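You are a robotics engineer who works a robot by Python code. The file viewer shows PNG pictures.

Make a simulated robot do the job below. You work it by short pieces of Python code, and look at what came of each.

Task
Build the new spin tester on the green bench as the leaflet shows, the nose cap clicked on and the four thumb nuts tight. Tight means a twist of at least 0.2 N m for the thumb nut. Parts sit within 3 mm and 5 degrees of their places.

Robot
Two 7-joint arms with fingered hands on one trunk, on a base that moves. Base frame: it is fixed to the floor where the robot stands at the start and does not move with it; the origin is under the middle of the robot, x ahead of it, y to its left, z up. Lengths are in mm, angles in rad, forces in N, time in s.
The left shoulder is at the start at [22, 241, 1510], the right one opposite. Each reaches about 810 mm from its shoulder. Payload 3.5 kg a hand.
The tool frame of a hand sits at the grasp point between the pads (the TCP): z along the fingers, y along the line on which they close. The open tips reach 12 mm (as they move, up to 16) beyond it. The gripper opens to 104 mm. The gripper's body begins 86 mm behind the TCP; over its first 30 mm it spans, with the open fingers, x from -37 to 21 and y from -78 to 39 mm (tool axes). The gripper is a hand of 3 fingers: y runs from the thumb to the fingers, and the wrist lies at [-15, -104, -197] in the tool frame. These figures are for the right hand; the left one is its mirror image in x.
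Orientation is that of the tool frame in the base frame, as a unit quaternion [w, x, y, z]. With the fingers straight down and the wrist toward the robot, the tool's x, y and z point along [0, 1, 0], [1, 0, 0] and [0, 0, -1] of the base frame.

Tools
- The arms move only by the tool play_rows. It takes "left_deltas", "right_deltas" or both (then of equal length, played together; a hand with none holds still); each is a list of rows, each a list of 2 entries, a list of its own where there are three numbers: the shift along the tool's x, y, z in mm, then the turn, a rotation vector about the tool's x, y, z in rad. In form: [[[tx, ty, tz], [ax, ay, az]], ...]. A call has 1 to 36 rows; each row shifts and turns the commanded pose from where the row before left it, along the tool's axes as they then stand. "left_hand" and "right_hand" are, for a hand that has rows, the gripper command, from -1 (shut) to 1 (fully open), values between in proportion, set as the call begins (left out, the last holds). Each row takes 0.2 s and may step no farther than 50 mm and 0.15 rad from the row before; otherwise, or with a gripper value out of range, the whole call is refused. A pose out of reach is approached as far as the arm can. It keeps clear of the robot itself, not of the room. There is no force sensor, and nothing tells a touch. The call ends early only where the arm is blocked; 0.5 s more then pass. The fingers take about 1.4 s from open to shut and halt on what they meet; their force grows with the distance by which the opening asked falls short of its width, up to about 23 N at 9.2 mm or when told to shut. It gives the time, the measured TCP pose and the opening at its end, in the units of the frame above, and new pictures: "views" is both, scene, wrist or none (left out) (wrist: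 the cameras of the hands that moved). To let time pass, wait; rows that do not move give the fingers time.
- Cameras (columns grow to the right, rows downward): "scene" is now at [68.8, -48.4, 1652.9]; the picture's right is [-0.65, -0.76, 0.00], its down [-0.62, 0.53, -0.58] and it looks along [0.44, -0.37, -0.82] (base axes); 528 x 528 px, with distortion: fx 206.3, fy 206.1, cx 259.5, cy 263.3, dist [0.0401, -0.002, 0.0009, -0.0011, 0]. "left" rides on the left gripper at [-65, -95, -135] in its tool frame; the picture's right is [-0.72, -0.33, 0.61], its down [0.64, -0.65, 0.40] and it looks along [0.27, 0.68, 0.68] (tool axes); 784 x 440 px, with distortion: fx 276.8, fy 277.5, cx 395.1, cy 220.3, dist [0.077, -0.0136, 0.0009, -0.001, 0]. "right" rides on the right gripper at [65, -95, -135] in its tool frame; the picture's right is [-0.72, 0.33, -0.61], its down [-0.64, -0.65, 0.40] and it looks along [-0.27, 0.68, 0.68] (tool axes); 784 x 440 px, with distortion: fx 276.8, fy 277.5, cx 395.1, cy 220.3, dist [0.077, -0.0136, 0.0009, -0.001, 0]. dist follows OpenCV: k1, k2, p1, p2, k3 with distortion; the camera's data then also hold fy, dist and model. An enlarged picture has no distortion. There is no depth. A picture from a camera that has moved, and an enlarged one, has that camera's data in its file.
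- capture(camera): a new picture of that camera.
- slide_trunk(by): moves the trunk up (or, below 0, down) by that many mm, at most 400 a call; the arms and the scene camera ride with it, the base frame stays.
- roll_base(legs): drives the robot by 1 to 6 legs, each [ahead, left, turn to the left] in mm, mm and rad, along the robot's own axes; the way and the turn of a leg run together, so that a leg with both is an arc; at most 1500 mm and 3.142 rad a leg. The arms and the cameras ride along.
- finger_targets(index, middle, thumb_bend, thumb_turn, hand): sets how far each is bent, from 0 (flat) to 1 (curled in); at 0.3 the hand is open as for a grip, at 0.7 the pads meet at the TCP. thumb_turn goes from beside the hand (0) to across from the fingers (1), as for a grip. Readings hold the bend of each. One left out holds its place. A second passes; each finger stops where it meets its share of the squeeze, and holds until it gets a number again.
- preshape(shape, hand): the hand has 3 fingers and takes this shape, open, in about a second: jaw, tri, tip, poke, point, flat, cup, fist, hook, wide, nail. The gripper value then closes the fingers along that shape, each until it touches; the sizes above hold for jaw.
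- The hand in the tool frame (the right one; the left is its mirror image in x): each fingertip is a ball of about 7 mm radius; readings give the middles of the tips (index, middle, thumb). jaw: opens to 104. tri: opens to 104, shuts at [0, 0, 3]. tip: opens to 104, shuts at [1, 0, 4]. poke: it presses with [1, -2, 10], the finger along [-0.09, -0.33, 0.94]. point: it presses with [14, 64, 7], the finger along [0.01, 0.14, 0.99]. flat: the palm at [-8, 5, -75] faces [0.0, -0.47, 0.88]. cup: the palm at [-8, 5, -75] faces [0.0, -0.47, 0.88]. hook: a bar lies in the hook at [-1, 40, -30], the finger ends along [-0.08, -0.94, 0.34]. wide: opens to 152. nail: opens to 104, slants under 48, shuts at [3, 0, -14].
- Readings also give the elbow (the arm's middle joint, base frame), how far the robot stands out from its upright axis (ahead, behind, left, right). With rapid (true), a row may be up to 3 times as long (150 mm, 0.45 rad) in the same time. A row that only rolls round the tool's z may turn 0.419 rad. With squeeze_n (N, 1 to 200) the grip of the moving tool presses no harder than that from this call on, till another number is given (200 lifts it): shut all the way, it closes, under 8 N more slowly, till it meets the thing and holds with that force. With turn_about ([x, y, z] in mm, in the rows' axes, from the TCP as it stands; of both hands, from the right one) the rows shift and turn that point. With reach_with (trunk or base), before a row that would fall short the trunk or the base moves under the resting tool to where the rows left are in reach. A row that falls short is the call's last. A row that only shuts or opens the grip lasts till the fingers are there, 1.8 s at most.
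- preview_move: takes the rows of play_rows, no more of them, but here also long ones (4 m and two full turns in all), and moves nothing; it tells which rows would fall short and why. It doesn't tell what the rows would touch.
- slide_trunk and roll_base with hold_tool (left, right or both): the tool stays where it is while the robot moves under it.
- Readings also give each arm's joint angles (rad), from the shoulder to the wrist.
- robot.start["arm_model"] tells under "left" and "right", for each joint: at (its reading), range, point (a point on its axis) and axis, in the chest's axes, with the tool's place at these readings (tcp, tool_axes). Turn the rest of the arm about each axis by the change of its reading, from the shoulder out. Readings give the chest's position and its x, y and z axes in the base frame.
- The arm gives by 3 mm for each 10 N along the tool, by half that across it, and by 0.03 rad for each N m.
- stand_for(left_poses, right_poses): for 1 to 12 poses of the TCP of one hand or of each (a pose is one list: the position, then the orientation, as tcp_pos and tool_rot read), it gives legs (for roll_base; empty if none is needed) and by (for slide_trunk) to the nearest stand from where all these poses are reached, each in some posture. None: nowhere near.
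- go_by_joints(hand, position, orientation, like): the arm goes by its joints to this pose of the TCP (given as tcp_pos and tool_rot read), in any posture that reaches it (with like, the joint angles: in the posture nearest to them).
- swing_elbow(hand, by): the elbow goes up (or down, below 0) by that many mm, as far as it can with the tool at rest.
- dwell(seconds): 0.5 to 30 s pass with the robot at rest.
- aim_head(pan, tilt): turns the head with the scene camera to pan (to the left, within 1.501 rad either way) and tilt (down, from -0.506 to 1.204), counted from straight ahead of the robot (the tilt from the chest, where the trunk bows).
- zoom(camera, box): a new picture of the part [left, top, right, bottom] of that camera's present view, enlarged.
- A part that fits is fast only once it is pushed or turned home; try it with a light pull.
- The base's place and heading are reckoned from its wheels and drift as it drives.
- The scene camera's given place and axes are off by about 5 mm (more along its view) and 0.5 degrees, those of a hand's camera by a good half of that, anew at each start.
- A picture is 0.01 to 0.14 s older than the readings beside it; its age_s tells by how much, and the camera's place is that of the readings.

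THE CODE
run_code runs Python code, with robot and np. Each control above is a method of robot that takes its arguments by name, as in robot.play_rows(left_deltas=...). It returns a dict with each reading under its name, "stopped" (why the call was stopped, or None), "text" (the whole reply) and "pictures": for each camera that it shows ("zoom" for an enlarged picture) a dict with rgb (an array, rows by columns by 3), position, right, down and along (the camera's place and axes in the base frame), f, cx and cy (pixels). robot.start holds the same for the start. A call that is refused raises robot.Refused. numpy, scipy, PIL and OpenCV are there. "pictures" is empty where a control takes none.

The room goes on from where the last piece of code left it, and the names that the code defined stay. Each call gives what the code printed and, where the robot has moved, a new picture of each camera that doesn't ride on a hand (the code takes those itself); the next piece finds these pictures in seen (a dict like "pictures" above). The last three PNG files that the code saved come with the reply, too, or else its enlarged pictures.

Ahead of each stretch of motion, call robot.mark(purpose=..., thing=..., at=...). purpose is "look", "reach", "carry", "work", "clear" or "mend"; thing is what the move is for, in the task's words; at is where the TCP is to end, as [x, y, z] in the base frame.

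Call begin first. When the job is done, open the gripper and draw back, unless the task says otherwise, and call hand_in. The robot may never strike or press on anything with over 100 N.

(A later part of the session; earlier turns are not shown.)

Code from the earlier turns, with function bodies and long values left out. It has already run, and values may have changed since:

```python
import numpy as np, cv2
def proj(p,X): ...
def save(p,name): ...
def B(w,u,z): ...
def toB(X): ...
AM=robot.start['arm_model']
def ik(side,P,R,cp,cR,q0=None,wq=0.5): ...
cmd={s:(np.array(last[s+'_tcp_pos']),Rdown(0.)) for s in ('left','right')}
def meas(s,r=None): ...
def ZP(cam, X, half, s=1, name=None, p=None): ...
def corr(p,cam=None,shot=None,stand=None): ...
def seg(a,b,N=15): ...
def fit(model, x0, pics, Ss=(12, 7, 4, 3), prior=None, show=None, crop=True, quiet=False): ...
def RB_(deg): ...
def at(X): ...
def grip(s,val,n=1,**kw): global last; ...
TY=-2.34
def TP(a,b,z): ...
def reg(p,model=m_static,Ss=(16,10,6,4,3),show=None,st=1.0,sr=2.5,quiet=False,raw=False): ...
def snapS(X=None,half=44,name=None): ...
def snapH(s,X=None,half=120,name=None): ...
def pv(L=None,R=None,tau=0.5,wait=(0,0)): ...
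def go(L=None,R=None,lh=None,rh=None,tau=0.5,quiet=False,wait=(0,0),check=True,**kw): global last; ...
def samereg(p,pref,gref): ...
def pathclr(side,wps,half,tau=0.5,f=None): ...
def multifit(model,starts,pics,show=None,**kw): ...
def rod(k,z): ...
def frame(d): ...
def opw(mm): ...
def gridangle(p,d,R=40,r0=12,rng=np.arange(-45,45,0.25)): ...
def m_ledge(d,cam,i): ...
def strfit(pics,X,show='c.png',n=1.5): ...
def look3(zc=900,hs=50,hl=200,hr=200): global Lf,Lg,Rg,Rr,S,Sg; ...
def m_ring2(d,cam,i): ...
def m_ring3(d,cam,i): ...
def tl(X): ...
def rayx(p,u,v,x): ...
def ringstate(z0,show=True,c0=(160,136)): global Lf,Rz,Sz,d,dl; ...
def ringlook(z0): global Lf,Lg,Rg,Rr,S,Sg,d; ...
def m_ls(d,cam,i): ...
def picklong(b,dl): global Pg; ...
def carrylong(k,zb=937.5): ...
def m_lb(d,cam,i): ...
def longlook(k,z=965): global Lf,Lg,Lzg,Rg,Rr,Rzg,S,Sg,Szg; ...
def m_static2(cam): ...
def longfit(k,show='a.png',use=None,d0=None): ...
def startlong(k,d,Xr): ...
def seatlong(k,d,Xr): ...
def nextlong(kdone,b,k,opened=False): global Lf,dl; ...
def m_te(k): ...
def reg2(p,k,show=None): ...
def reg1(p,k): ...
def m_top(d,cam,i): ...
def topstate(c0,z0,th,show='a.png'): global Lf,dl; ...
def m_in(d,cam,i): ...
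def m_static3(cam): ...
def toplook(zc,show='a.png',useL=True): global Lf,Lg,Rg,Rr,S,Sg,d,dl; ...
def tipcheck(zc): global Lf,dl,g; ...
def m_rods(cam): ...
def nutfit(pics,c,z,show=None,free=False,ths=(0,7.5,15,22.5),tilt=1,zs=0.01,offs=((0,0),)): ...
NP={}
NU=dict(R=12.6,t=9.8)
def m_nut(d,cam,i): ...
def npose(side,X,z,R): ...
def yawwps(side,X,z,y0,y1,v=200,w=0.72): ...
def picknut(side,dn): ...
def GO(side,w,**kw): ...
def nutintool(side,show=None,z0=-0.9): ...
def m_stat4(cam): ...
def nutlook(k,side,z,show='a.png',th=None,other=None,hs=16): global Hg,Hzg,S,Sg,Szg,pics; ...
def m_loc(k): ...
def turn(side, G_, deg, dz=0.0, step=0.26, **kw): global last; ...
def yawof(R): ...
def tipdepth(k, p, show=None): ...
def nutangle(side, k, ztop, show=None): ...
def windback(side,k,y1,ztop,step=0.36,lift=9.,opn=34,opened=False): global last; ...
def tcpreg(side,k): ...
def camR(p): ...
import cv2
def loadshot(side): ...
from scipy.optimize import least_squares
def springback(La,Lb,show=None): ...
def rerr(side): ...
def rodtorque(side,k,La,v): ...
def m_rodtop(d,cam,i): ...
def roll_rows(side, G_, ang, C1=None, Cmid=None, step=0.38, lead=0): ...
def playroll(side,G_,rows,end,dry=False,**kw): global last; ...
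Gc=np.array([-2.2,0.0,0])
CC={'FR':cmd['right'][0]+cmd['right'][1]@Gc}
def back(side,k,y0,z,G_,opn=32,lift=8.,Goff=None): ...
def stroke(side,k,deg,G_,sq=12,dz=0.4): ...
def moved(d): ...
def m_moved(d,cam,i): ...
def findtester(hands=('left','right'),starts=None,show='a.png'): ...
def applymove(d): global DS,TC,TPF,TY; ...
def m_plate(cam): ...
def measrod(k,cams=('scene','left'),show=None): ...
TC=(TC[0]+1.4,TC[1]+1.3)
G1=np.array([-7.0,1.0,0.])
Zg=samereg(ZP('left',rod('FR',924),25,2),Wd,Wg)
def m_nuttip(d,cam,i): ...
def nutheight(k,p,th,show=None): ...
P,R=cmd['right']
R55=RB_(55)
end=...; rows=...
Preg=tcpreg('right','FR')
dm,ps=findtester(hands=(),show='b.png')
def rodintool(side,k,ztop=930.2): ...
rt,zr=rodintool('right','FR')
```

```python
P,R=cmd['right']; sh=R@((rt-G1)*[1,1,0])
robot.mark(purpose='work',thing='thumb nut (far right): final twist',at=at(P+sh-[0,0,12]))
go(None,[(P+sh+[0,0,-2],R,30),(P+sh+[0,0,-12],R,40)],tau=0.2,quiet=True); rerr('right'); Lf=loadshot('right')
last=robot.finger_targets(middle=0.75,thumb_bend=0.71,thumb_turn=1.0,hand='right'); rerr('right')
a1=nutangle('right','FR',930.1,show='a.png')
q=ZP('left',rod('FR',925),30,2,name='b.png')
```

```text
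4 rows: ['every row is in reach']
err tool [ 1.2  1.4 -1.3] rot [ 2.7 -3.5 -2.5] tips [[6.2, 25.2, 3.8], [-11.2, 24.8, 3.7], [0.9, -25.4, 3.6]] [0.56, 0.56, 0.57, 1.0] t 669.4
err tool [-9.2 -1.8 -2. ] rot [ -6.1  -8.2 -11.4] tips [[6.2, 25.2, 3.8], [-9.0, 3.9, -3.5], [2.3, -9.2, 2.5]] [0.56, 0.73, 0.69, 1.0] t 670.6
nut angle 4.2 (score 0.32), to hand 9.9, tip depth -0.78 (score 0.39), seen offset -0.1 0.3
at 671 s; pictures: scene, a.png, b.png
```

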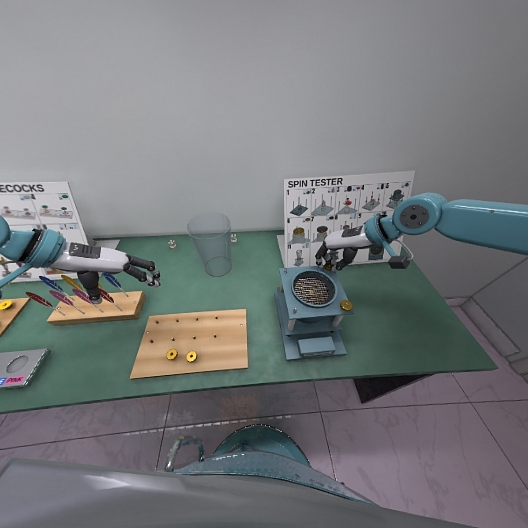

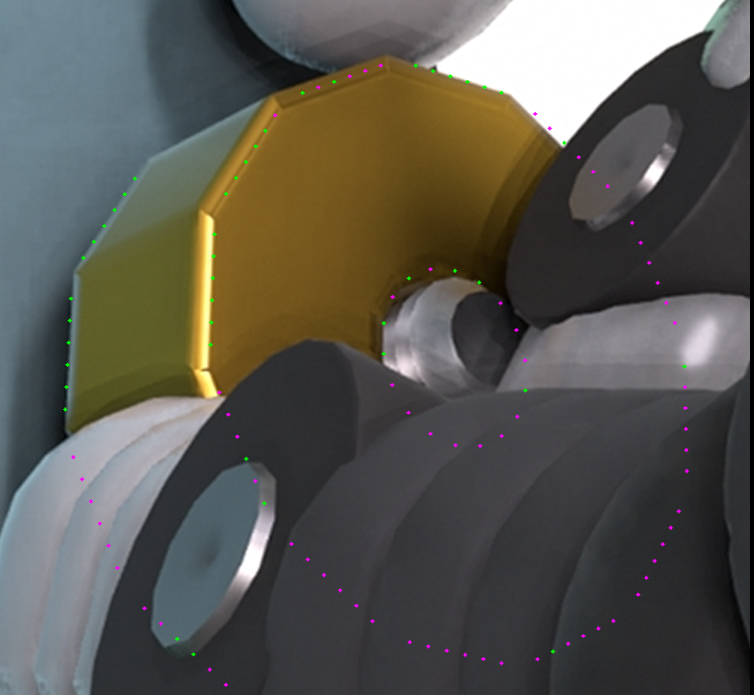

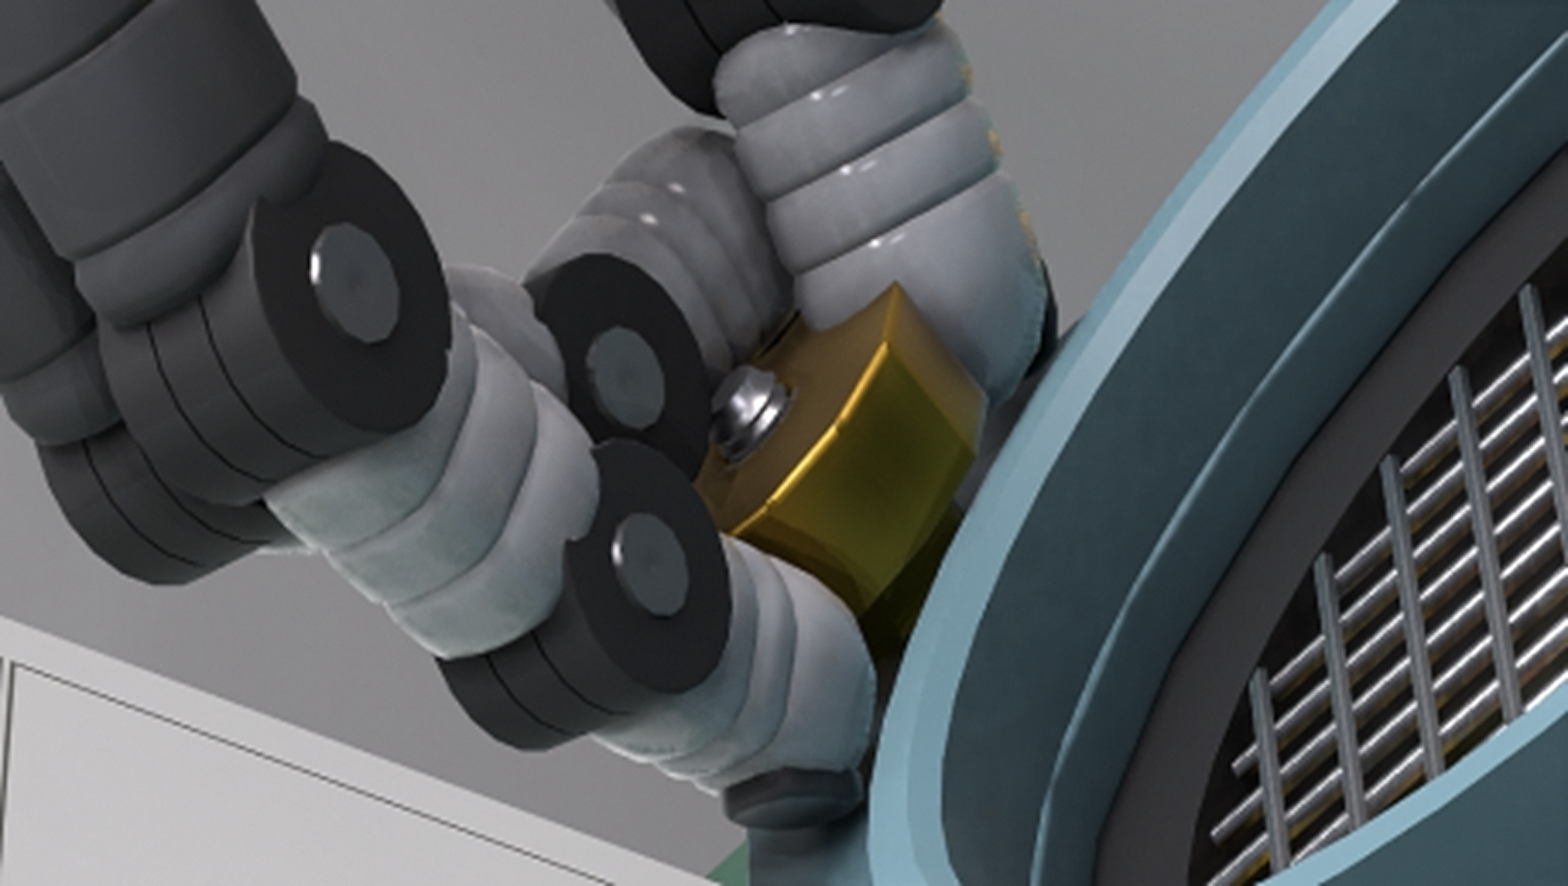

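```python
La=loadshot('right')
S0=snapS(TP(0,0,910),56)
last=robot.finger_targets(middle=0.55,thumb_bend=0.55,thumb_turn=1.0,hand='right'); rerr('right')
Lc=loadshot('right')
dm,ps=findtester(hands=(),show='b.png',starts=[dict(dw=a,du=b,dth=t) for a in (-3,0,3) for b in (-3,0,3) for t in (-2,0,2)])
print(fit(m_moved,dm,[corr(S0)],Ss=(18,10,6,4,3),quiet=True))
q=ZP('right',rod('FR',925),110,2,name='c.png')
```

```text
err tool [ 0.3 -1.9 -4.2] rot [-0.8 -6.3 -4.3] tips [[6.2, 25.2, 3.8], [-9.6, -1.8, -5.5], [0.7, -25.9, 3.5]] [0.56, 0.75, 0.55, 1.0] t 672.6
0.903 {'dw': 0.4, 'du': 0.6, 'dth': 0.5}
0.903 {'dw': 0.4, 'du': 0.6, 'dth': 0.5}
0.903 {'dw': 0.4, 'du': 0.6, 'dth': 0.5}
{'dw': np.float64(0.39818503746116146), 'du': np.float64(0.7449958936852238), 'dth': np.float64(0.4515239104796508)}
at 673 s; pictures: scene, b.png, c.png
```

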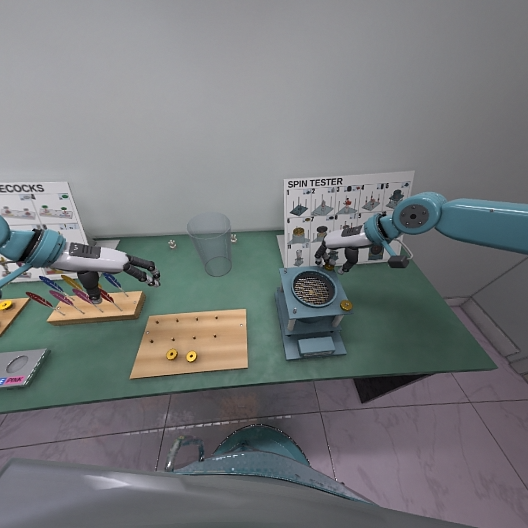

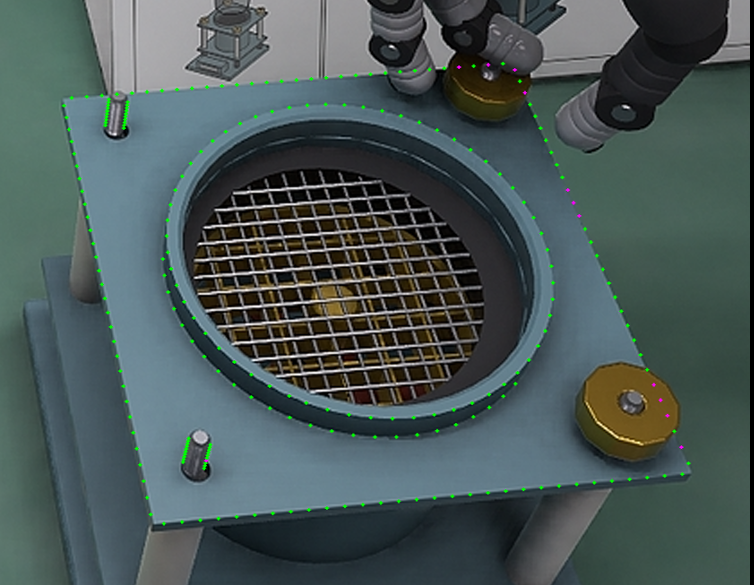

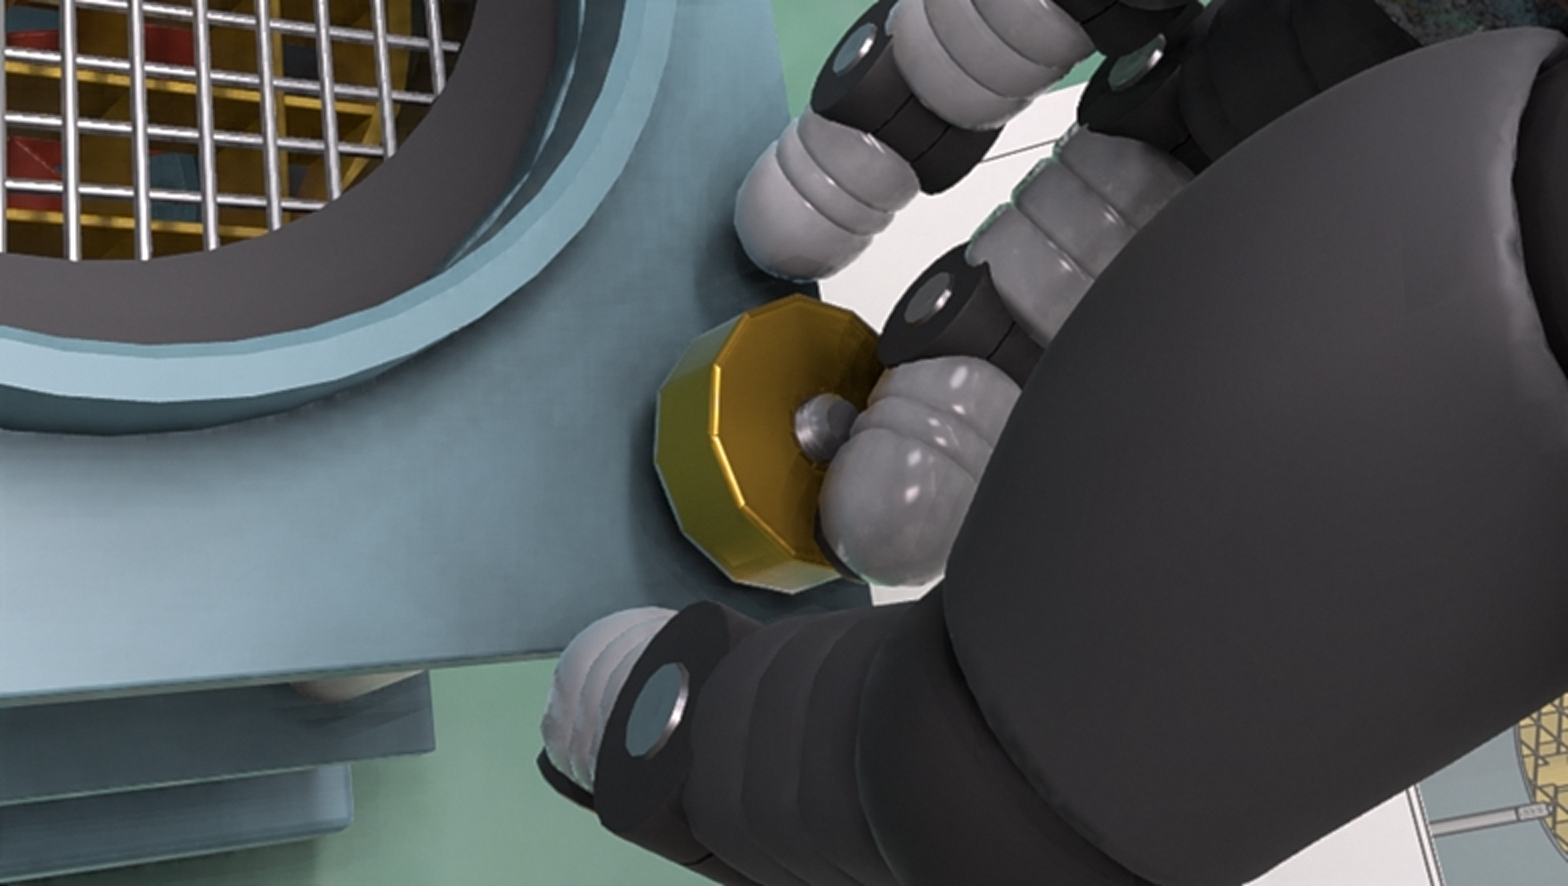

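```python
applymove(dict(dw=0.1,du=0.85,dth=0.47))
robot.mark(purpose='mend',thing='thumb nut (far right): lift the finger off and centre the hand',at=at(rod('FR',942)))
P,R=cmd['right']
go(None,[(P+[0,0,15],R,60)],tau=0.2,quiet=True); rerr('right')
R80=RB_(80); P,R=cmd['right']; Cn=P+R@G1+(B(0.6,1.3,0)-B(0,0,0))
rows,end=roll_rows('right',Gc,-np.radians(25),Cmid=np.r_[Cn[:2],P[2]],C1=np.r_[Cn[:2],941],lead=1); playroll('right',Gc,rows,end,right_hand=opw(36))
rt,zr=rodintool('right','FR')
```

```text
3 rows: ['every row is in reach']
err tool [1.6 0.6 0.4] rot [0.  0.  0.2] tips [[6.2, 25.2, 3.8], [-10.0, 25.6, 5.6], [0.7, -25.9, 3.5]] [0.56, 0.54, 0.55, 1.0] t 673.7
yaw 80 err tool [ 1.8 -0.4  1.1] rot [ 3.4 -2.9 -0.8] tips [[6.2, 25.2, 3.8], [-11.3, 25.4, 3.9], [0.7, -26.5, 2.7]] [0.56, 0.56, 0.55, 1.0] t 675.4
cmd z 941.0, measured z 939.9, by the plate z 940.4; grip point off the rod [-0.3 -3.8]
0.519 {'w': 57.4, 'u': -45.1, 'th': 4.0}
0.518 {'w': 57.4, 'u': -45.1, 'th': 3.9}
0.518 {'w': 57.4, 'u': -45.1, 'th': 3.9}
rod in tool: by the plate [-2.   2.6  0. ] by the nut [-2.4  2.8  0. ] nut angle 4.0
at 675 s; pictures: scene, a.png
```

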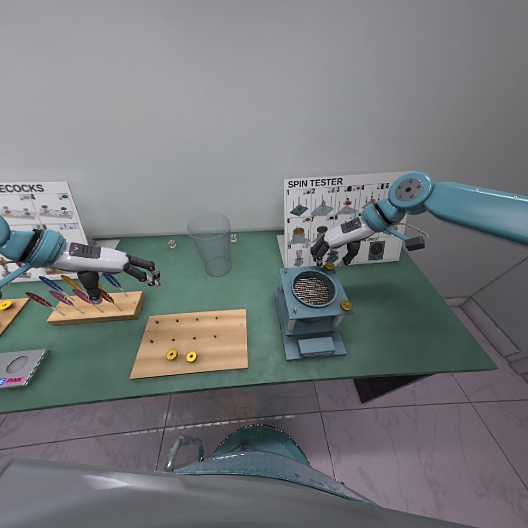

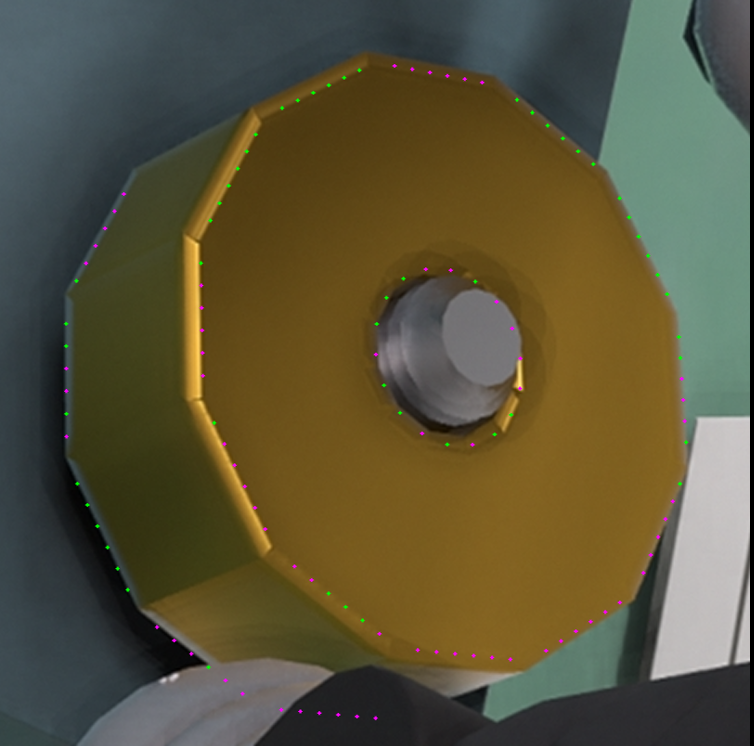

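```python
P,R=cmd['right']; sh=R@((rt-Gc)*[1,1,0])
robot.mark(purpose='work',thing='thumb nut (far right): final twist',at=at(P+sh-[0,0,9.3]))
go(None,[(P+sh+[0,0,-2],R,30),(P+sh+[0,0,-9.3],R,40)],tau=0.2,quiet=True); rerr('right')
CC['FR']=cmd['right'][0]+R@Gc
grip('right',opw(9),3,squeeze_n=200); rerr('right')
a1=nutangle('right','FR',930.1)
turn('right',Gc,22); rerr('right'); La=loadshot('right')
a2=nutangle('right','FR',930.1,show='a.png')
```

```text
3 rows: ['every row is in reach']
err tool [ 0.1 -0.2 -0.4] rot [ 1.  -4.3 -2.7] tips [[6.2, 25.2, 3.8], [-11.3, 25.4, 3.9], [0.7, -26.5, 2.7]] [0.56, 0.56, 0.55, 1.0] t 676.3
right width 16.0 tips [[7.4, 14.0, 4.4], [-10.5, 12.5, 2.4], [0.2, -17.6, 3.1]] bend [0.64, 0.67, 0.62, 1.0] t 678.1 None
err tool [ 0.1 -0.6 -0.3] rot [ 1.9 -0.5 -5.1] tips [[7.4, 14.0, 4.4], [-10.5, 12.5, 2.4], [0.2, -17.6, 3.1]] [0.64, 0.67, 0.62, 1.0] t 678.1
nut angle 4.2 (score 0.40), to hand 14.5, tip depth 1.84 (score 0.44), seen offset -0.8 -1.1
yaw 58 err [-1.9 -0.4 -0.7] rot [-1.  3.  2.] tips [[5.8, 11.3, 3.1], [-11.4, 14.0, 2.9], [-4.5, -19.0, 2.2]] t 679.1
err tool [ 1.  -1.7  0.7] rot [-1.   2.6  2.5] tips [[5.8, 11.3, 3.1], [-11.4, 14.0, 2.9], [-4.5, -19.0, 2.2]] [0.66, 0.65, 0.62, 1.0] t 679.1
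nut angle 3.9 (score 0.43), to hand 5.8, tip depth 1.41 (score 0.49), seen offset -0.5 -1.4
at 679 s; pictures: scene, a.png
```

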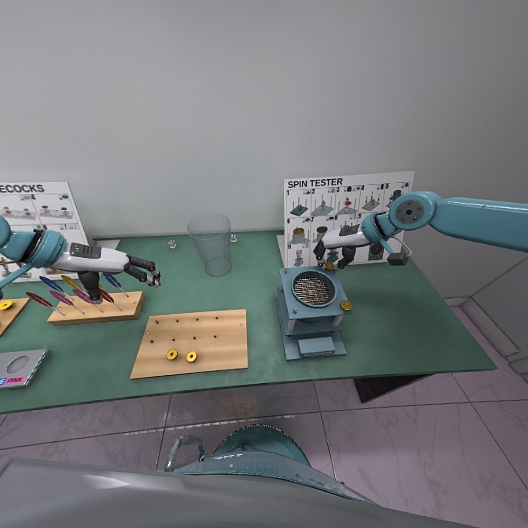

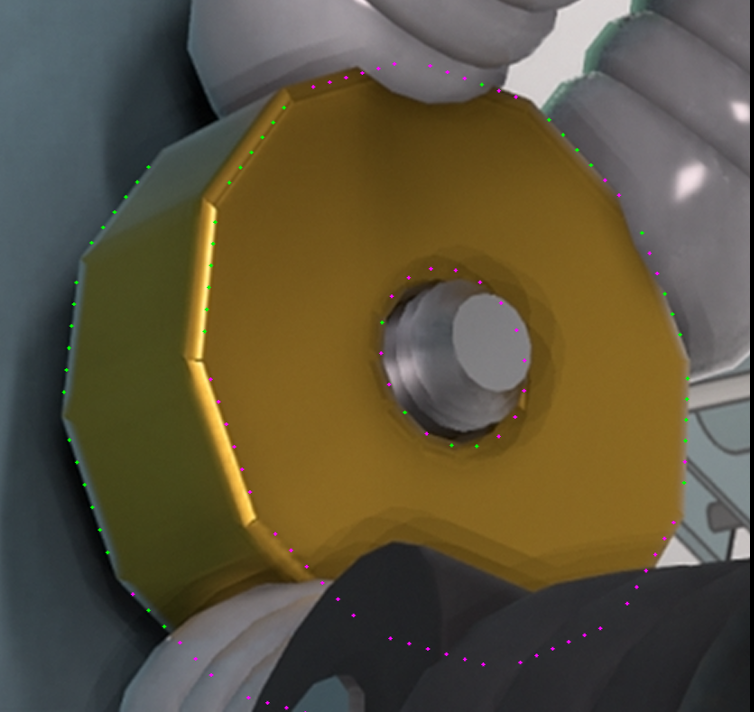

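```python
cp=np.array(last['chest position']); cR=np.array(last['chest axes']).T
print(np.array(AM['left']['range']).round(2).tolist())
for k in ('FL','NL'):
    for sg in (1,-1):
        q=np.array(last['left_joint angles']); out=[]
        for y in range(-70,-70+sg*200,sg*20):
            q,e_=ik('left',npose('left',rod(k,0),932,RB_(y)),RB_(y),cp,cR,q0=q); out.append((y,q.round(1).tolist(),round(float(e_),1)))
        print(k,*out,sep='\n')
for n_ in ('n1','n2'):
    q=np.array(last['left_joint angles']); out=[]
    for y in range(-70,110,20):
        q,e_=ik('left',npose('left',B(NP[n_]['w'],NP[n_]['u'],0),800,RB_(y)),RB_(y),cp,cR,q0=q); out.append((y,q.round(1).tolist(),round(float(e_),1)))
    print(n_,*out,sep='\n')
```

```text
[[-1.15, 2.97], [-0.4, 2.57], [-2.57, 2.57], [0.03, 2.51], [-2.86, 2.86], [-2.01, 2.01], [-3.0, 3.0]]
FL
(-70, [1.5, 0.4, -1.6, 1.6, 1.3, -0.8, 0.2], 0.0)
(-50, [1.5, 0.4, -1.6, 1.7, 0.9, -1.0, 0.8], 0.0)
(-30, [1.5, 0.3, -1.6, 1.7, 0.8, -1.3, 1.2], 0.0)
(-10, [1.4, 0.2, -1.6, 1.7, 0.7, -1.5, 1.5], 0.0)
(10, [1.4, 0.1, -1.5, 1.5, 0.7, -1.7, 1.8], 0.0)
(30, [1.4, -0.1, -1.5, 1.3, 0.7, -1.9, 2.0], 0.0)
(50, [1.5, -0.2, -1.6, 1.1, 0.9, -2.0, 2.3], 0.0)
(70, [1.5, -0.3, -1.7, 0.8, 1.1, -2.0, 2.5], 0.0)
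(90, [1.6, -0.4, -1.7, 0.7, 1.4, -2.0, 2.7], 15.5)
(110, [1.6, -0.4, -1.7, 0.5, 1.5, -2.0, 3.0], 27.5)
FL
(-70, [1.5, 0.4, -1.6, 1.6, 1.3, -0.8, 0.2], 0.0)
(-90, [1.5, 0.3, -1.5, 1.4, 1.6, -0.9, -0.4], 0.0)
(-110, [1.4, 0.2, -1.4, 1.2, 1.8, -1.2, -0.9], 0.0)
(-130, [1.4, 0.1, -1.4, 0.9, 1.9, -1.4, -1.4], 0.0)
(-150, [1.5, -0.2, -1.4, 0.4, 1.9, -1.7, -1.9], 0.0)
(-170, [1.5, -0.3, -1.5, 0.2, 1.9, -1.8, -2.2], 15.2)
(-190, [1.6, -0.4, -1.6, 0.2, 1.9, -1.9, -2.5], 26.9)
(-210, [1.6, -0.4, -1.6, 0.3, 1.7, -2.0, -2.8], 32.8)
(-230, [1.6, -0.3, -1.7, 0.5, 1.7, -2.0, -3.0], 35.0)
(-250, [1.6, -0.2, -1.7, 0.9, 1.6, -1.9, -3.0], 51.6)
NL
(-70, [1.3, 0.4, -1.5, 2.0, 0.9, -1.1, 0.6], 0.0)
(-50, [1.3, 0.3, -1.5, 2.1, 0.7, -1.4, 1.0], 0.0)
(-30, [1.2, 0.2, -1.5, 2.1, 0.5, -1.7, 1.3], 0.0)
(-10, [1.2, 0.1, -1.4, 2.0, 0.5, -1.9, 1.6], 0.0)
(10, [1.4, -0.0, -1.6, 1.9, 0.8, -2.0, 2.1], 0.0)
(30, [1.6, -0.1, -1.7, 1.7, 1.1, -2.0, 2.5], 0.0)
(50, [1.6, -0.2, -1.8, 1.5, 1.3, -2.0, 2.8], 0.0)
(70, [1.7, -0.3, -1.8, 1.3, 1.5, -2.0, 3.0], 4.9)
(90, [1.7, -0.4, -1.9, 1.0, 1.7, -2.0, 3.0], 32.5)
(110, [2.0, -0.4, -2.4, 1.1, 2.5, -1.5, 3.0], 57.2)
NL
(-70, [1.3, 0.4, -1.5, 2.0, 0.9, -1.1, 0.6], 0.0)
(-90, [1.4, 0.4, -1.5, 1.9, 1.2, -1.0, 0.1], 0.0)
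(-110, [1.3, 0.4, -1.4, 1.8, 1.5, -1.1, -0.4], 0.0)
(-130, [1.3, 0.3, -1.4, 1.6, 1.7, -1.3, -0.9], 0.0)
(-150, [1.3, 0.1, -1.3, 1.4, 1.8, -1.5, -1.3], 0.0)
(-170, [1.4, 0.0, -1.4, 1.2, 1.9, -1.7, -1.6], 0.0)
(-190, [1.4, -0.1, -1.4, 1.0, 1.8, -1.8, -1.9], 0.0)
(-210, [1.5, -0.2, -1.5, 0.9, 1.8, -2.0, -2.3], 0.0)
(-230, [1.6, -0.3, -1.8, 0.9, 1.9, -2.0, -2.6], 0.0)
(-250, [1.7, -0.3, -1.8, 1.0, 1.9, -2.0, -2.9], 0.0)
n1
(-70, [1.0, 1.4, -1.7, 2.2, 1.0, -0.4, -0.1], 0.0)
(-50, [0.8, 1.4, -1.5, 2.3, 0.3, -0.5, 0.8], 0.0)
(-30, [0.6, 1.3, -1.5, 2.4, 0.0, -0.9, 1.2], 0.0)
(-10, [0.6, 1.2, -1.4, 2.4, -0.1, -1.2, 1.5], 0.0)
(10, [0.5, 1.1, -1.4, 2.4, -0.0, -1.6, 1.8], 0.0)
(30, [0.5, 0.9, -1.3, 2.4, 0.0, -1.9, 2.0], 0.0)
(50, [1.1, 0.8, -1.8, 2.3, 0.5, -2.0, 2.7], 0.0)
(70, [1.1, 0.7, -1.8, 2.2, 0.8, -2.0, 3.0], 7.0)
(90, [1.0, 0.8, -1.5, 2.1, 0.9, -2.0, 3.0], 34.4)
n2
(-70, [0.9, 1.2, -1.5, 2.2, 0.7, -0.6, 0.2], 0.0)
(-50, [0.6, 1.2, -1.4, 2.3, 0.3, -0.8, 0.8], 0.0)
(-30, [0.5, 1.1, -1.3, 2.4, 0.1, -1.1, 1.1], 0.0)
(-10, [0.4, 1.0, -1.2, 2.4, -0.1, -1.4, 1.4], 0.0)
(10, [0.4, 0.8, -1.2, 2.4, -0.1, -1.7, 1.6], 0.0)
(30, [0.2, 0.6, -1.0, 2.3, -0.3, -2.0, 1.6], 0.0)
(50, [-0.1, 0.1, -0.6, 2.2, -0.7, -2.0, 1.4], 0.0)
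(70, [-0.1, -0.2, -0.4, 2.1, -1.0, -2.0, 1.4], 0.0)
(90, [-0.1, -0.4, -0.3, 2.0, -1.1, -2.0, 1.6], 8.2)
at 679 s; pictures: none, as the robot has not moved
```

```python
robot.mark(purpose='clear',thing='thumb nut (far right)',at=at(B(-20,-175,975)))
grip('right',opw(36),1,squeeze_n=200); rerr('right')
Lc=loadshot('right'); v=springback(La,Lc); rodtorque('right','FR',La,v)
a2=nutangle('right','FR',930.1); ANG={'FR':(a2[0]-TY)%30,'NR':(16.2+2.34)%30}; print(ANG)
P,R=cmd['right']; wr=[(P+[0,0,35],R,140),(B(10,-120,978),RB_(56),200),(B(-20,-175,975),RB_(55),160)]
n2=NP['n2']; X2=B(n2['w'],n2['u'],0); Rp=RB_(-20)
wl=[(npose('left',X2,890,Rp),Rp,200),(npose('left',X2,828,Rp),Rp,160)]
pv(wl,wr); pathclr('right',wr,26); pathclr('left',wl,50)
```

```text
right width 36.1 tips [[6.6, 25.0, 3.5], [-11.6, 25.4, 2.5], [-1.4, -27.2, 3.1]] bend [0.56, 0.57, 0.58, 1.0] t 680.3 None
err tool [1.8 0.7 0.2] rot [-0.8 -1.8 -1.2] tips [[6.6, 25.0, 3.5], [-11.6, 25.4, 2.5], [-1.4, -27.2, 3.1]] [0.56, 0.57, 0.58, 1.0] t 680.3
spring-back rot (mrad) [ 0.7 -3.  -1.9] shift [ 1.4 -0.2  0.2] n 118 median err 0.15 -> torque about z 0.06 Nm
side force 9 N, torque about the rod 0.07 Nm
nut angle 3.8 (score 0.60), to hand 5.9, tip depth 2.79 (score 0.37), seen offset 0.9 -1.1
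{'FR': np.float64(2.354099727313374), 'NR': 18.54}
12 rows: ['left hand would fall short: row 6, 7, 8, 9 (row 6: joint 4 at its end (1 is at the shoulder); short by 12.0 mm and 0.052 rad; another posture of the arm reaches the last pose; with reach_with the robot looks for a place from which the rows are in reach)']
8 {'FL': (78.9, 'i2', 0), 'FR': (13.1, 't3', 0), 'NL': (146.9, 'i2', 0), 'NR': (92.2, 't2', 0), 'tube': (250.1, 'i1', 0), 'duct': (31.0, 'i3', 0), 'mesh': (23.6, 'i3', 0), 'sFR': (16.6, 't3', 0), 'sNR': (94.3, 't3', 0), 'sFL': (78.3, 'i2', 0), 'sNL': (145.7, 'i2', 0), 'f1': (538.0, 'i1', 0), 'f2': (537.9, 'i1', 0), 'top': (14.6, 'i3', 0), 'cFL': (68.4, 'i2', 0), 'cFR': (6.9, 't3', 0), 'cNL': (137.3, 'i2', 0), 'cNR': (84.3, 't2', 0), 'plate': (6.0, 'i3', 0), 'fan': (83.5, 'i3', 0)}
12 {'FL': (235.6, 'i2', 9), 'FR': (347.6, 'i2', 9), 'NL': (211.3, 'i1', 9), 'NR': (331.1, 'i1', 9), 'tube': (144.8, 'm2', 0), 'duct': (228.6, 'i2', 9), 'mesh': (225.1, 'i1', 9), 'sFR': (343.9, 'i2', 9), 'sNR': (327.9, 'i1', 9), 'sFL': (231.6, 'i2', 9), 'sNL': (208.1, 'i1', 9), 'f1': (106.8, 't3', 0), 'f2': (80.6, 't3', 0), 'top': (225.3, 'i1', 9), 'cFL': (222.6, 'i2', 8), 'cFR': (338.1, 'i1', 9), 'cNL': (197.0, 'i1', 9), 'cNR': (320.6, 'i1', 9), 'plate': (206.2, 'i1', 9), 'fan': (231.7, 'i2', 10)}
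at 680 s; pictures: scene, 2384_zoom.png, 2386_zoom.png
```

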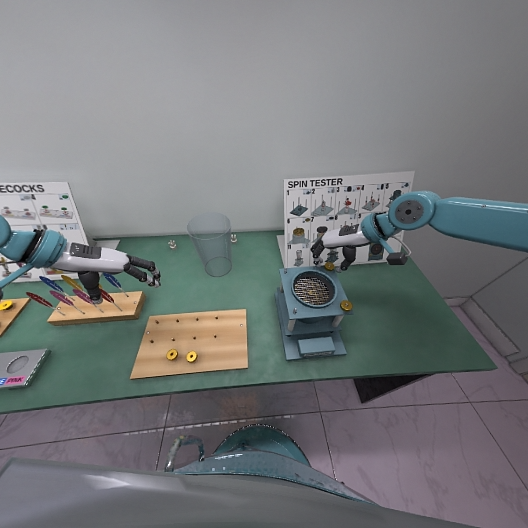

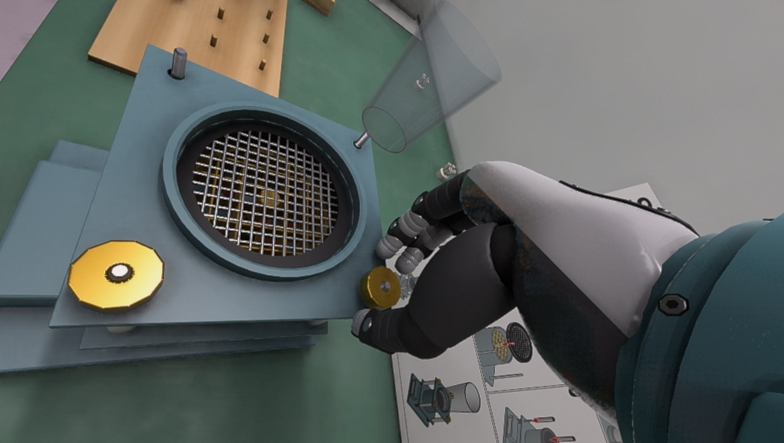

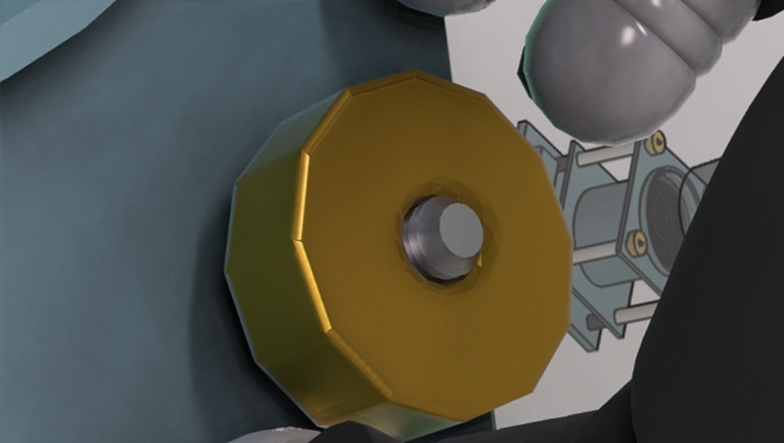

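```python
import os,glob
print(os.getcwd(),sorted(glob.glob('*.png'))[-12:],len(glob.glob('*.png')))
Zold=Zg
Wd=snapH('left',TP(0,0,915),120); Wg=reg(Wd,model=m_plate,Ss=(30,24,16,10,6,4,3),quiet=True)
Znew=samereg(ZP('left',rod('FR',924),25,2),Wd,Wg)
save(np.vstack([Zold['rgb'][150:650,400:1100],Znew['rgb'][150:650,400:1100]]),'a.png')
```

```text
/workdir/runs/start0 ['d.png', 'f.png', 'f2.png', 'l.png', 'm.png', 'p.png', 'r.png', 's.png', 's0.png', 's2.png', 'sc.png', 't.png'] 16
at 680 s; pictures: a.png
```

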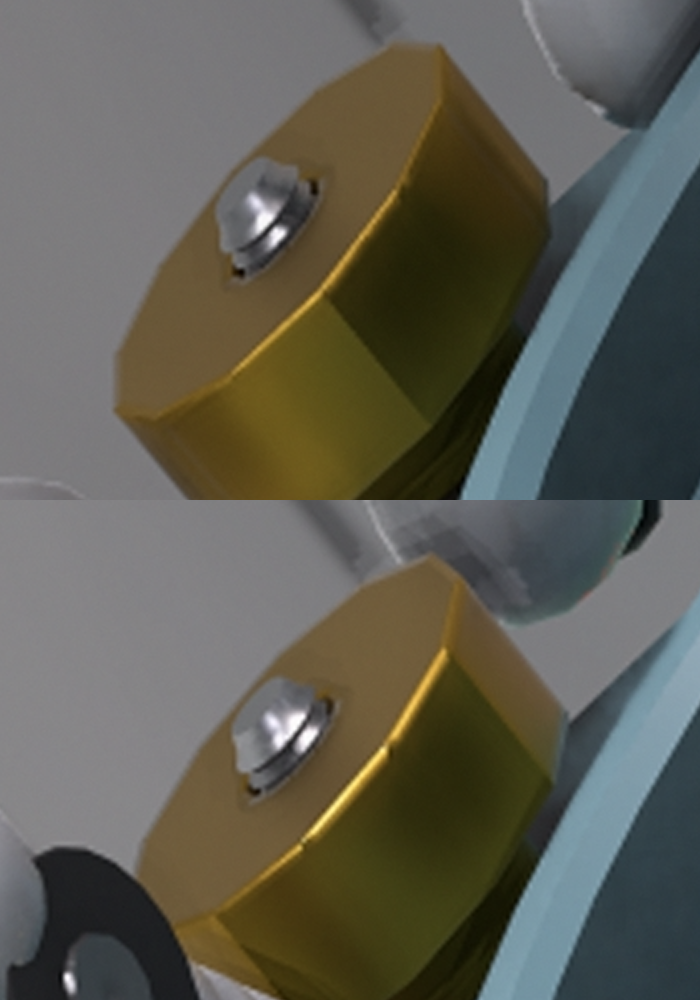

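```python
print(NU)
g0=cv2.cvtColor(Zold['rgb'],cv2.COLOR_RGB2GRAY).astype(np.float32); g1=cv2.cvtColor(Znew['rgb'],cv2.COLOR_RGB2GRAY).astype(np.float32)
def ecc(g0,g1,cx,cy,rx,ry,ang,guess):
    m=np.zeros(g0.shape,np.uint8); cv2.ellipse(m,(cx,cy),(rx,ry),ang,0,360,255,-1); ys,xs=np.nonzero(m)
    from scipy.ndimage import map_coordinates as mc
    a=g0[ys,xs]
    def r(v): return mc(g1,[ys+v[1],xs+v[0]],order=3)*v[2]+v[3]-a
    s=least_squares(r,[guess[0],guess[1],1,0],loss='soft_l1',f_scale=5); return s.x.round(2),round(float(np.std(s.fun)),1)
print('rod tip',ecc(g0,g1,657,350,38,30,-48,(16,19)))
print('bore corner 1',ecc(g0,g1,716,338,13,13,0,(16,19)))
print('bore corner 2',ecc(g0,g1,638,424,13,13,0,(16,19)))
big=lambda im,x,y:cv2.resize(im[y-75:y+75,x-75:x+75],None,fx=5,fy=5,interpolation=cv2.INTER_CUBIC)
save(np.hstack([big(Zold['rgb'],670,372),big(Znew['rgb'],686,391)]),'a.png')
ax_=proj(Znew,rod('FR',931))[0]-proj(Znew,rod('FR',930))[0]; print('1 mm up in px',ax_)
```

```text
{'R': 12.6, 't': 9.8}
rod tip (array([20.4, 14. ,  0.7, 25.5]), 28.2)
bore corner 1 (array([15.2, 19.1,  0.9,  0.4]), 11.1)
bore corner 2 (array([15.4, 18.9,  1. , -3. ]), 8.7)
1 mm up in px [-12.3 -15.2]
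at 680 s; pictures: a.png
```

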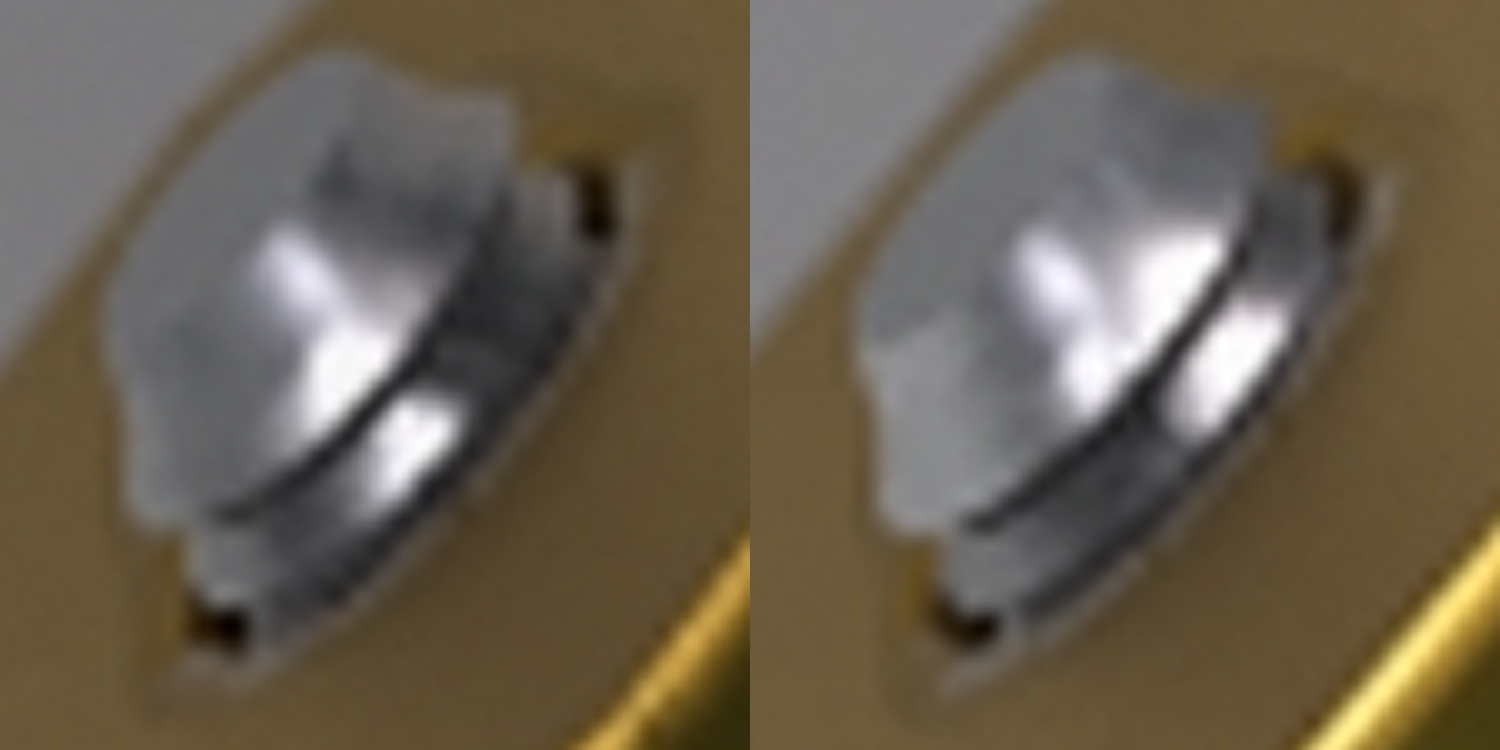

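```python
def chroma(p):
    im=p['rgb'].astype(np.float32); return cv2.GaussianBlur((im[...,0]-im[...,2])/(im[...,0]+im[...,2]+10)*400,(0,0),0.8)
c0,c1=chroma(Zold),chroma(Znew)
print('rod outline',ecc(c0,c1,650,345,46,24,-48,(16,19)))
print('bore near edge',ecc(c0,c1,690,392,45,14,-48,(16,19)))
def topfit(p,th):
    q=dict(p); c=np.clip(chroma(p)+40,0,255).astype(np.uint8); q['rgb']=np.dstack([c,c,c]); cc=toB(rod('FR',0))
    def m(d,cam,i):
        X,ea,eb,ax=frame(dict(d,u=cc[1],tw=0,tu=0)); v=cam-X; j0=int(np.floor(np.arctan2(v@eb,v@ea)/(np.pi/6))); e=lambda k:np.cos(k*np.pi/6)*ea+np.sin(k*np.pi/6)*eb; out=[]
        for j in range(j0+3,j0+10):
            p_,q_=e(j),e(j+1); out.append(seg(X+d['R']*(p_*.85+q_*.15),X+d['R']*(p_*.15+q_*.85),10))
        return out
    d=multifit(m,[dict(w=cc[0]+a,z=z,th=th,R=12.75) for a in (-1,0,1) for z in (928.5,929.5,930.5,931.5)],[q],Ss=(24,14,8,5,3),prior=dict(R=0.02,th=1.0),show=None)
    return proj(p,B(d['w'],cc[1],d['z']))[0],d
u0,d0=topfit(Zold,15.6); u1,d1=topfit(Znew,3.8); print(u0,u1,u1-u0)
save(np.hstack([np.clip(c0[180:600,480:940]+40,0,255),np.clip(c1[199:619,496:956]+40,0,255)]).astype(np.uint8)[...,None].repeat(3,2),'a.png')
```

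```text
rod outline (array([16.8, 19.4,  1.1,  0.5]), 4.5)
bore near edge (array([15.9, 16.3,  1. ,  0.6]), 6.1)
0.856 {'w': 59.5, 'z': 929.4, 'th': 16.2, 'R': 12.8}
0.856 {'w': 59.5, 'z': 929.4, 'th': 16.2, 'R': 12.8}
0.81 {'w': 59.1, 'z': 929.5, 'th': 16.3, 'R': 12.7}
0.684 {'w': 57.1, 'z': 930.1, 'th': 3.5, 'R': 12.8}
0.683 {'w': 56.7, 'z': 930.2, 'th': 4.3, 'R': 12.8}
0.682 {'w': 56.7, 'z': 930.2, 'th': 4.3, 'R': 12.8}
[673.5 382.8] [690.5 399.6] [17.  16.8]
at 680 s; pictures: a.png
```

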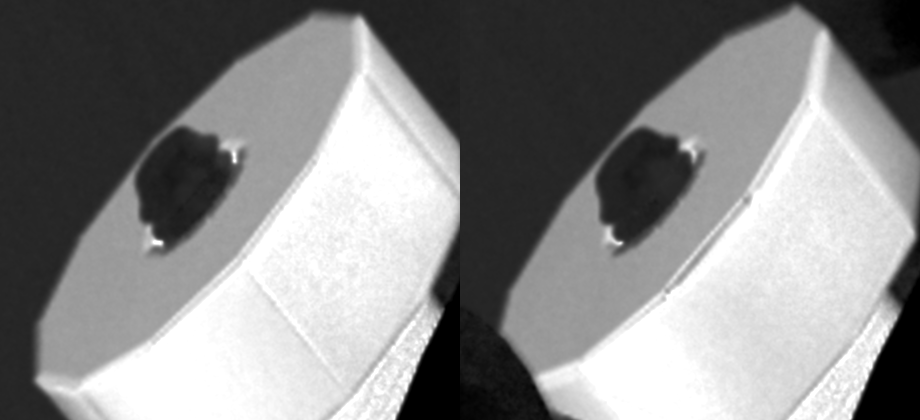

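```python
robot.mark(purpose='work',thing='thumb nut (far right): final twist',at=at(cmd['right'][0]))
Lf=loadshot('right')
grip('right',-1,3,squeeze_n=200); rerr('right')
a1=nutangle('right','FR',930.1)
Gt=np.array([-2.2,-3.0,0]); turn('right',Gt,26,step=0.14); rerr('right'); La=loadshot('right')
a2=nutangle('right','FR',930.1,show='a.png')
```

```text
right width 14.9 tips [[8.7, 10.2, 4.1], [-11.6, 11.4, 4.1], [1.0, -19.4, 2.8]] bend [0.68, 0.67, 0.6, 1.0] t 682.1 None
err tool [1.7 1.1 0.5] rot [ 0.   0.  -1.2] tips [[8.7, 10.2, 4.1], [-11.6, 11.4, 4.1], [1.0, -19.4, 2.8]] [0.68, 0.67, 0.6, 1.0] t 682.1
nut angle 3.8 (score 0.41), to hand 5.9, tip depth 1.39 (score 0.46), seen offset 0.8 -0.9
yaw 32 err [-1.3  4.9 -1.1] rot [0. 0. 5.] tips [[6.7, 8.6, 4.3], [-11.9, 12.9, 4.5], [-3.9, -20.4, 2.1]] t 683.6
err tool [5.1 0.1 1.1] rot [0.  0.  5.1] tips [[6.7, 8.6, 4.3], [-11.9, 12.9, 4.5], [-3.9, -20.4, 2.1]] [0.69, 0.66, 0.62, 1.0] t 683.6
nut angle 3.9 (score 0.40), to hand 1.6, tip depth 1.41 (score 0.43), seen offset -0.6 0.3
at 684 s; pictures: scene, a.png
```

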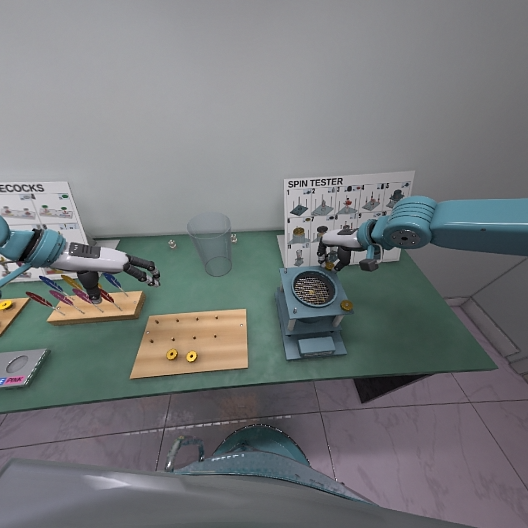

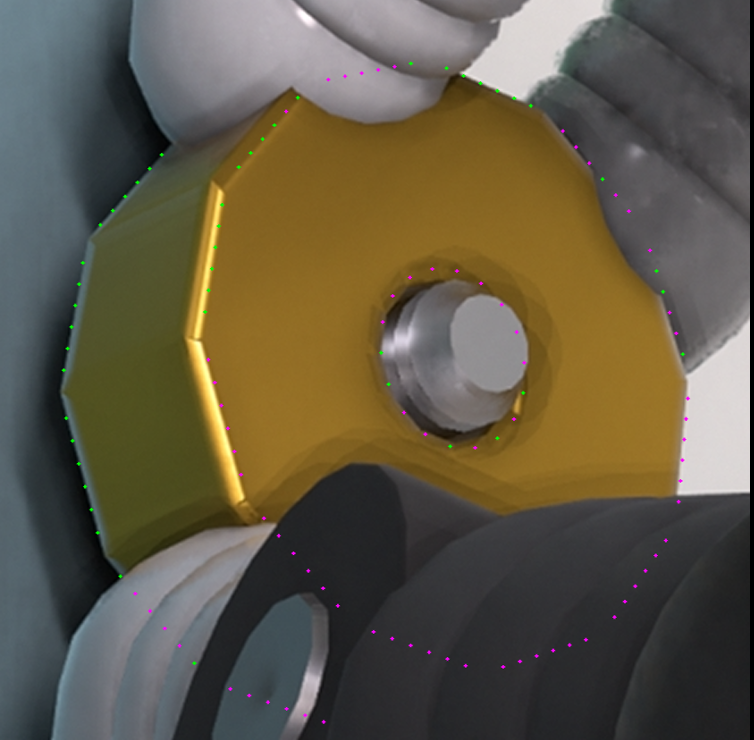

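```python
robot.mark(purpose='clear',thing='thumb nut (far right)',at=at(B(-20,-175,975)))
grip('right',opw(36),1,squeeze_n=200); rerr('right')
P,R=cmd['right']; wr=[(P+[0,0,35],R,140),(B(10,-120,978),RB_(45),200),(B(-20,-175,975),RB_(55),160)]
for yp in (-40,-55,-70):
    Rp=RB_(yp); wl=[(npose('left',X2,880,Rp)+B(20,10,0)-B(0,0,0),Rp,200),(npose('left',X2,828,Rp),Rp,140)]
    print(yp); pv(wl,wr)
dm,ps=findtester(hands=(),show='b.png')
```

```text
right width 37.4 tips [[6.4, 25.3, 3.8], [-10.7, 24.6, 4.2], [-0.2, -27.0, 3.2]] bend [0.56, 0.56, 0.55, 1.0] t 685.5 None
err tool [1.8 0.7 0.5] rot [-2.8 -0.4  0.7] tips [[6.4, 25.3, 3.8], [-10.7, 24.6, 4.2], [-0.2, -27.0, 3.2]] [0.56, 0.56, 0.55, 1.0] t 685.5
-40
9 rows: ['every row is in reach']
-55
9 rows: ['every row is in reach']
-70
9 rows: ['every row is in reach']
0.887 {'dw': 2.0, 'du': -3.6, 'dth': -1.9}
at 685 s; pictures: scene, b.png
```

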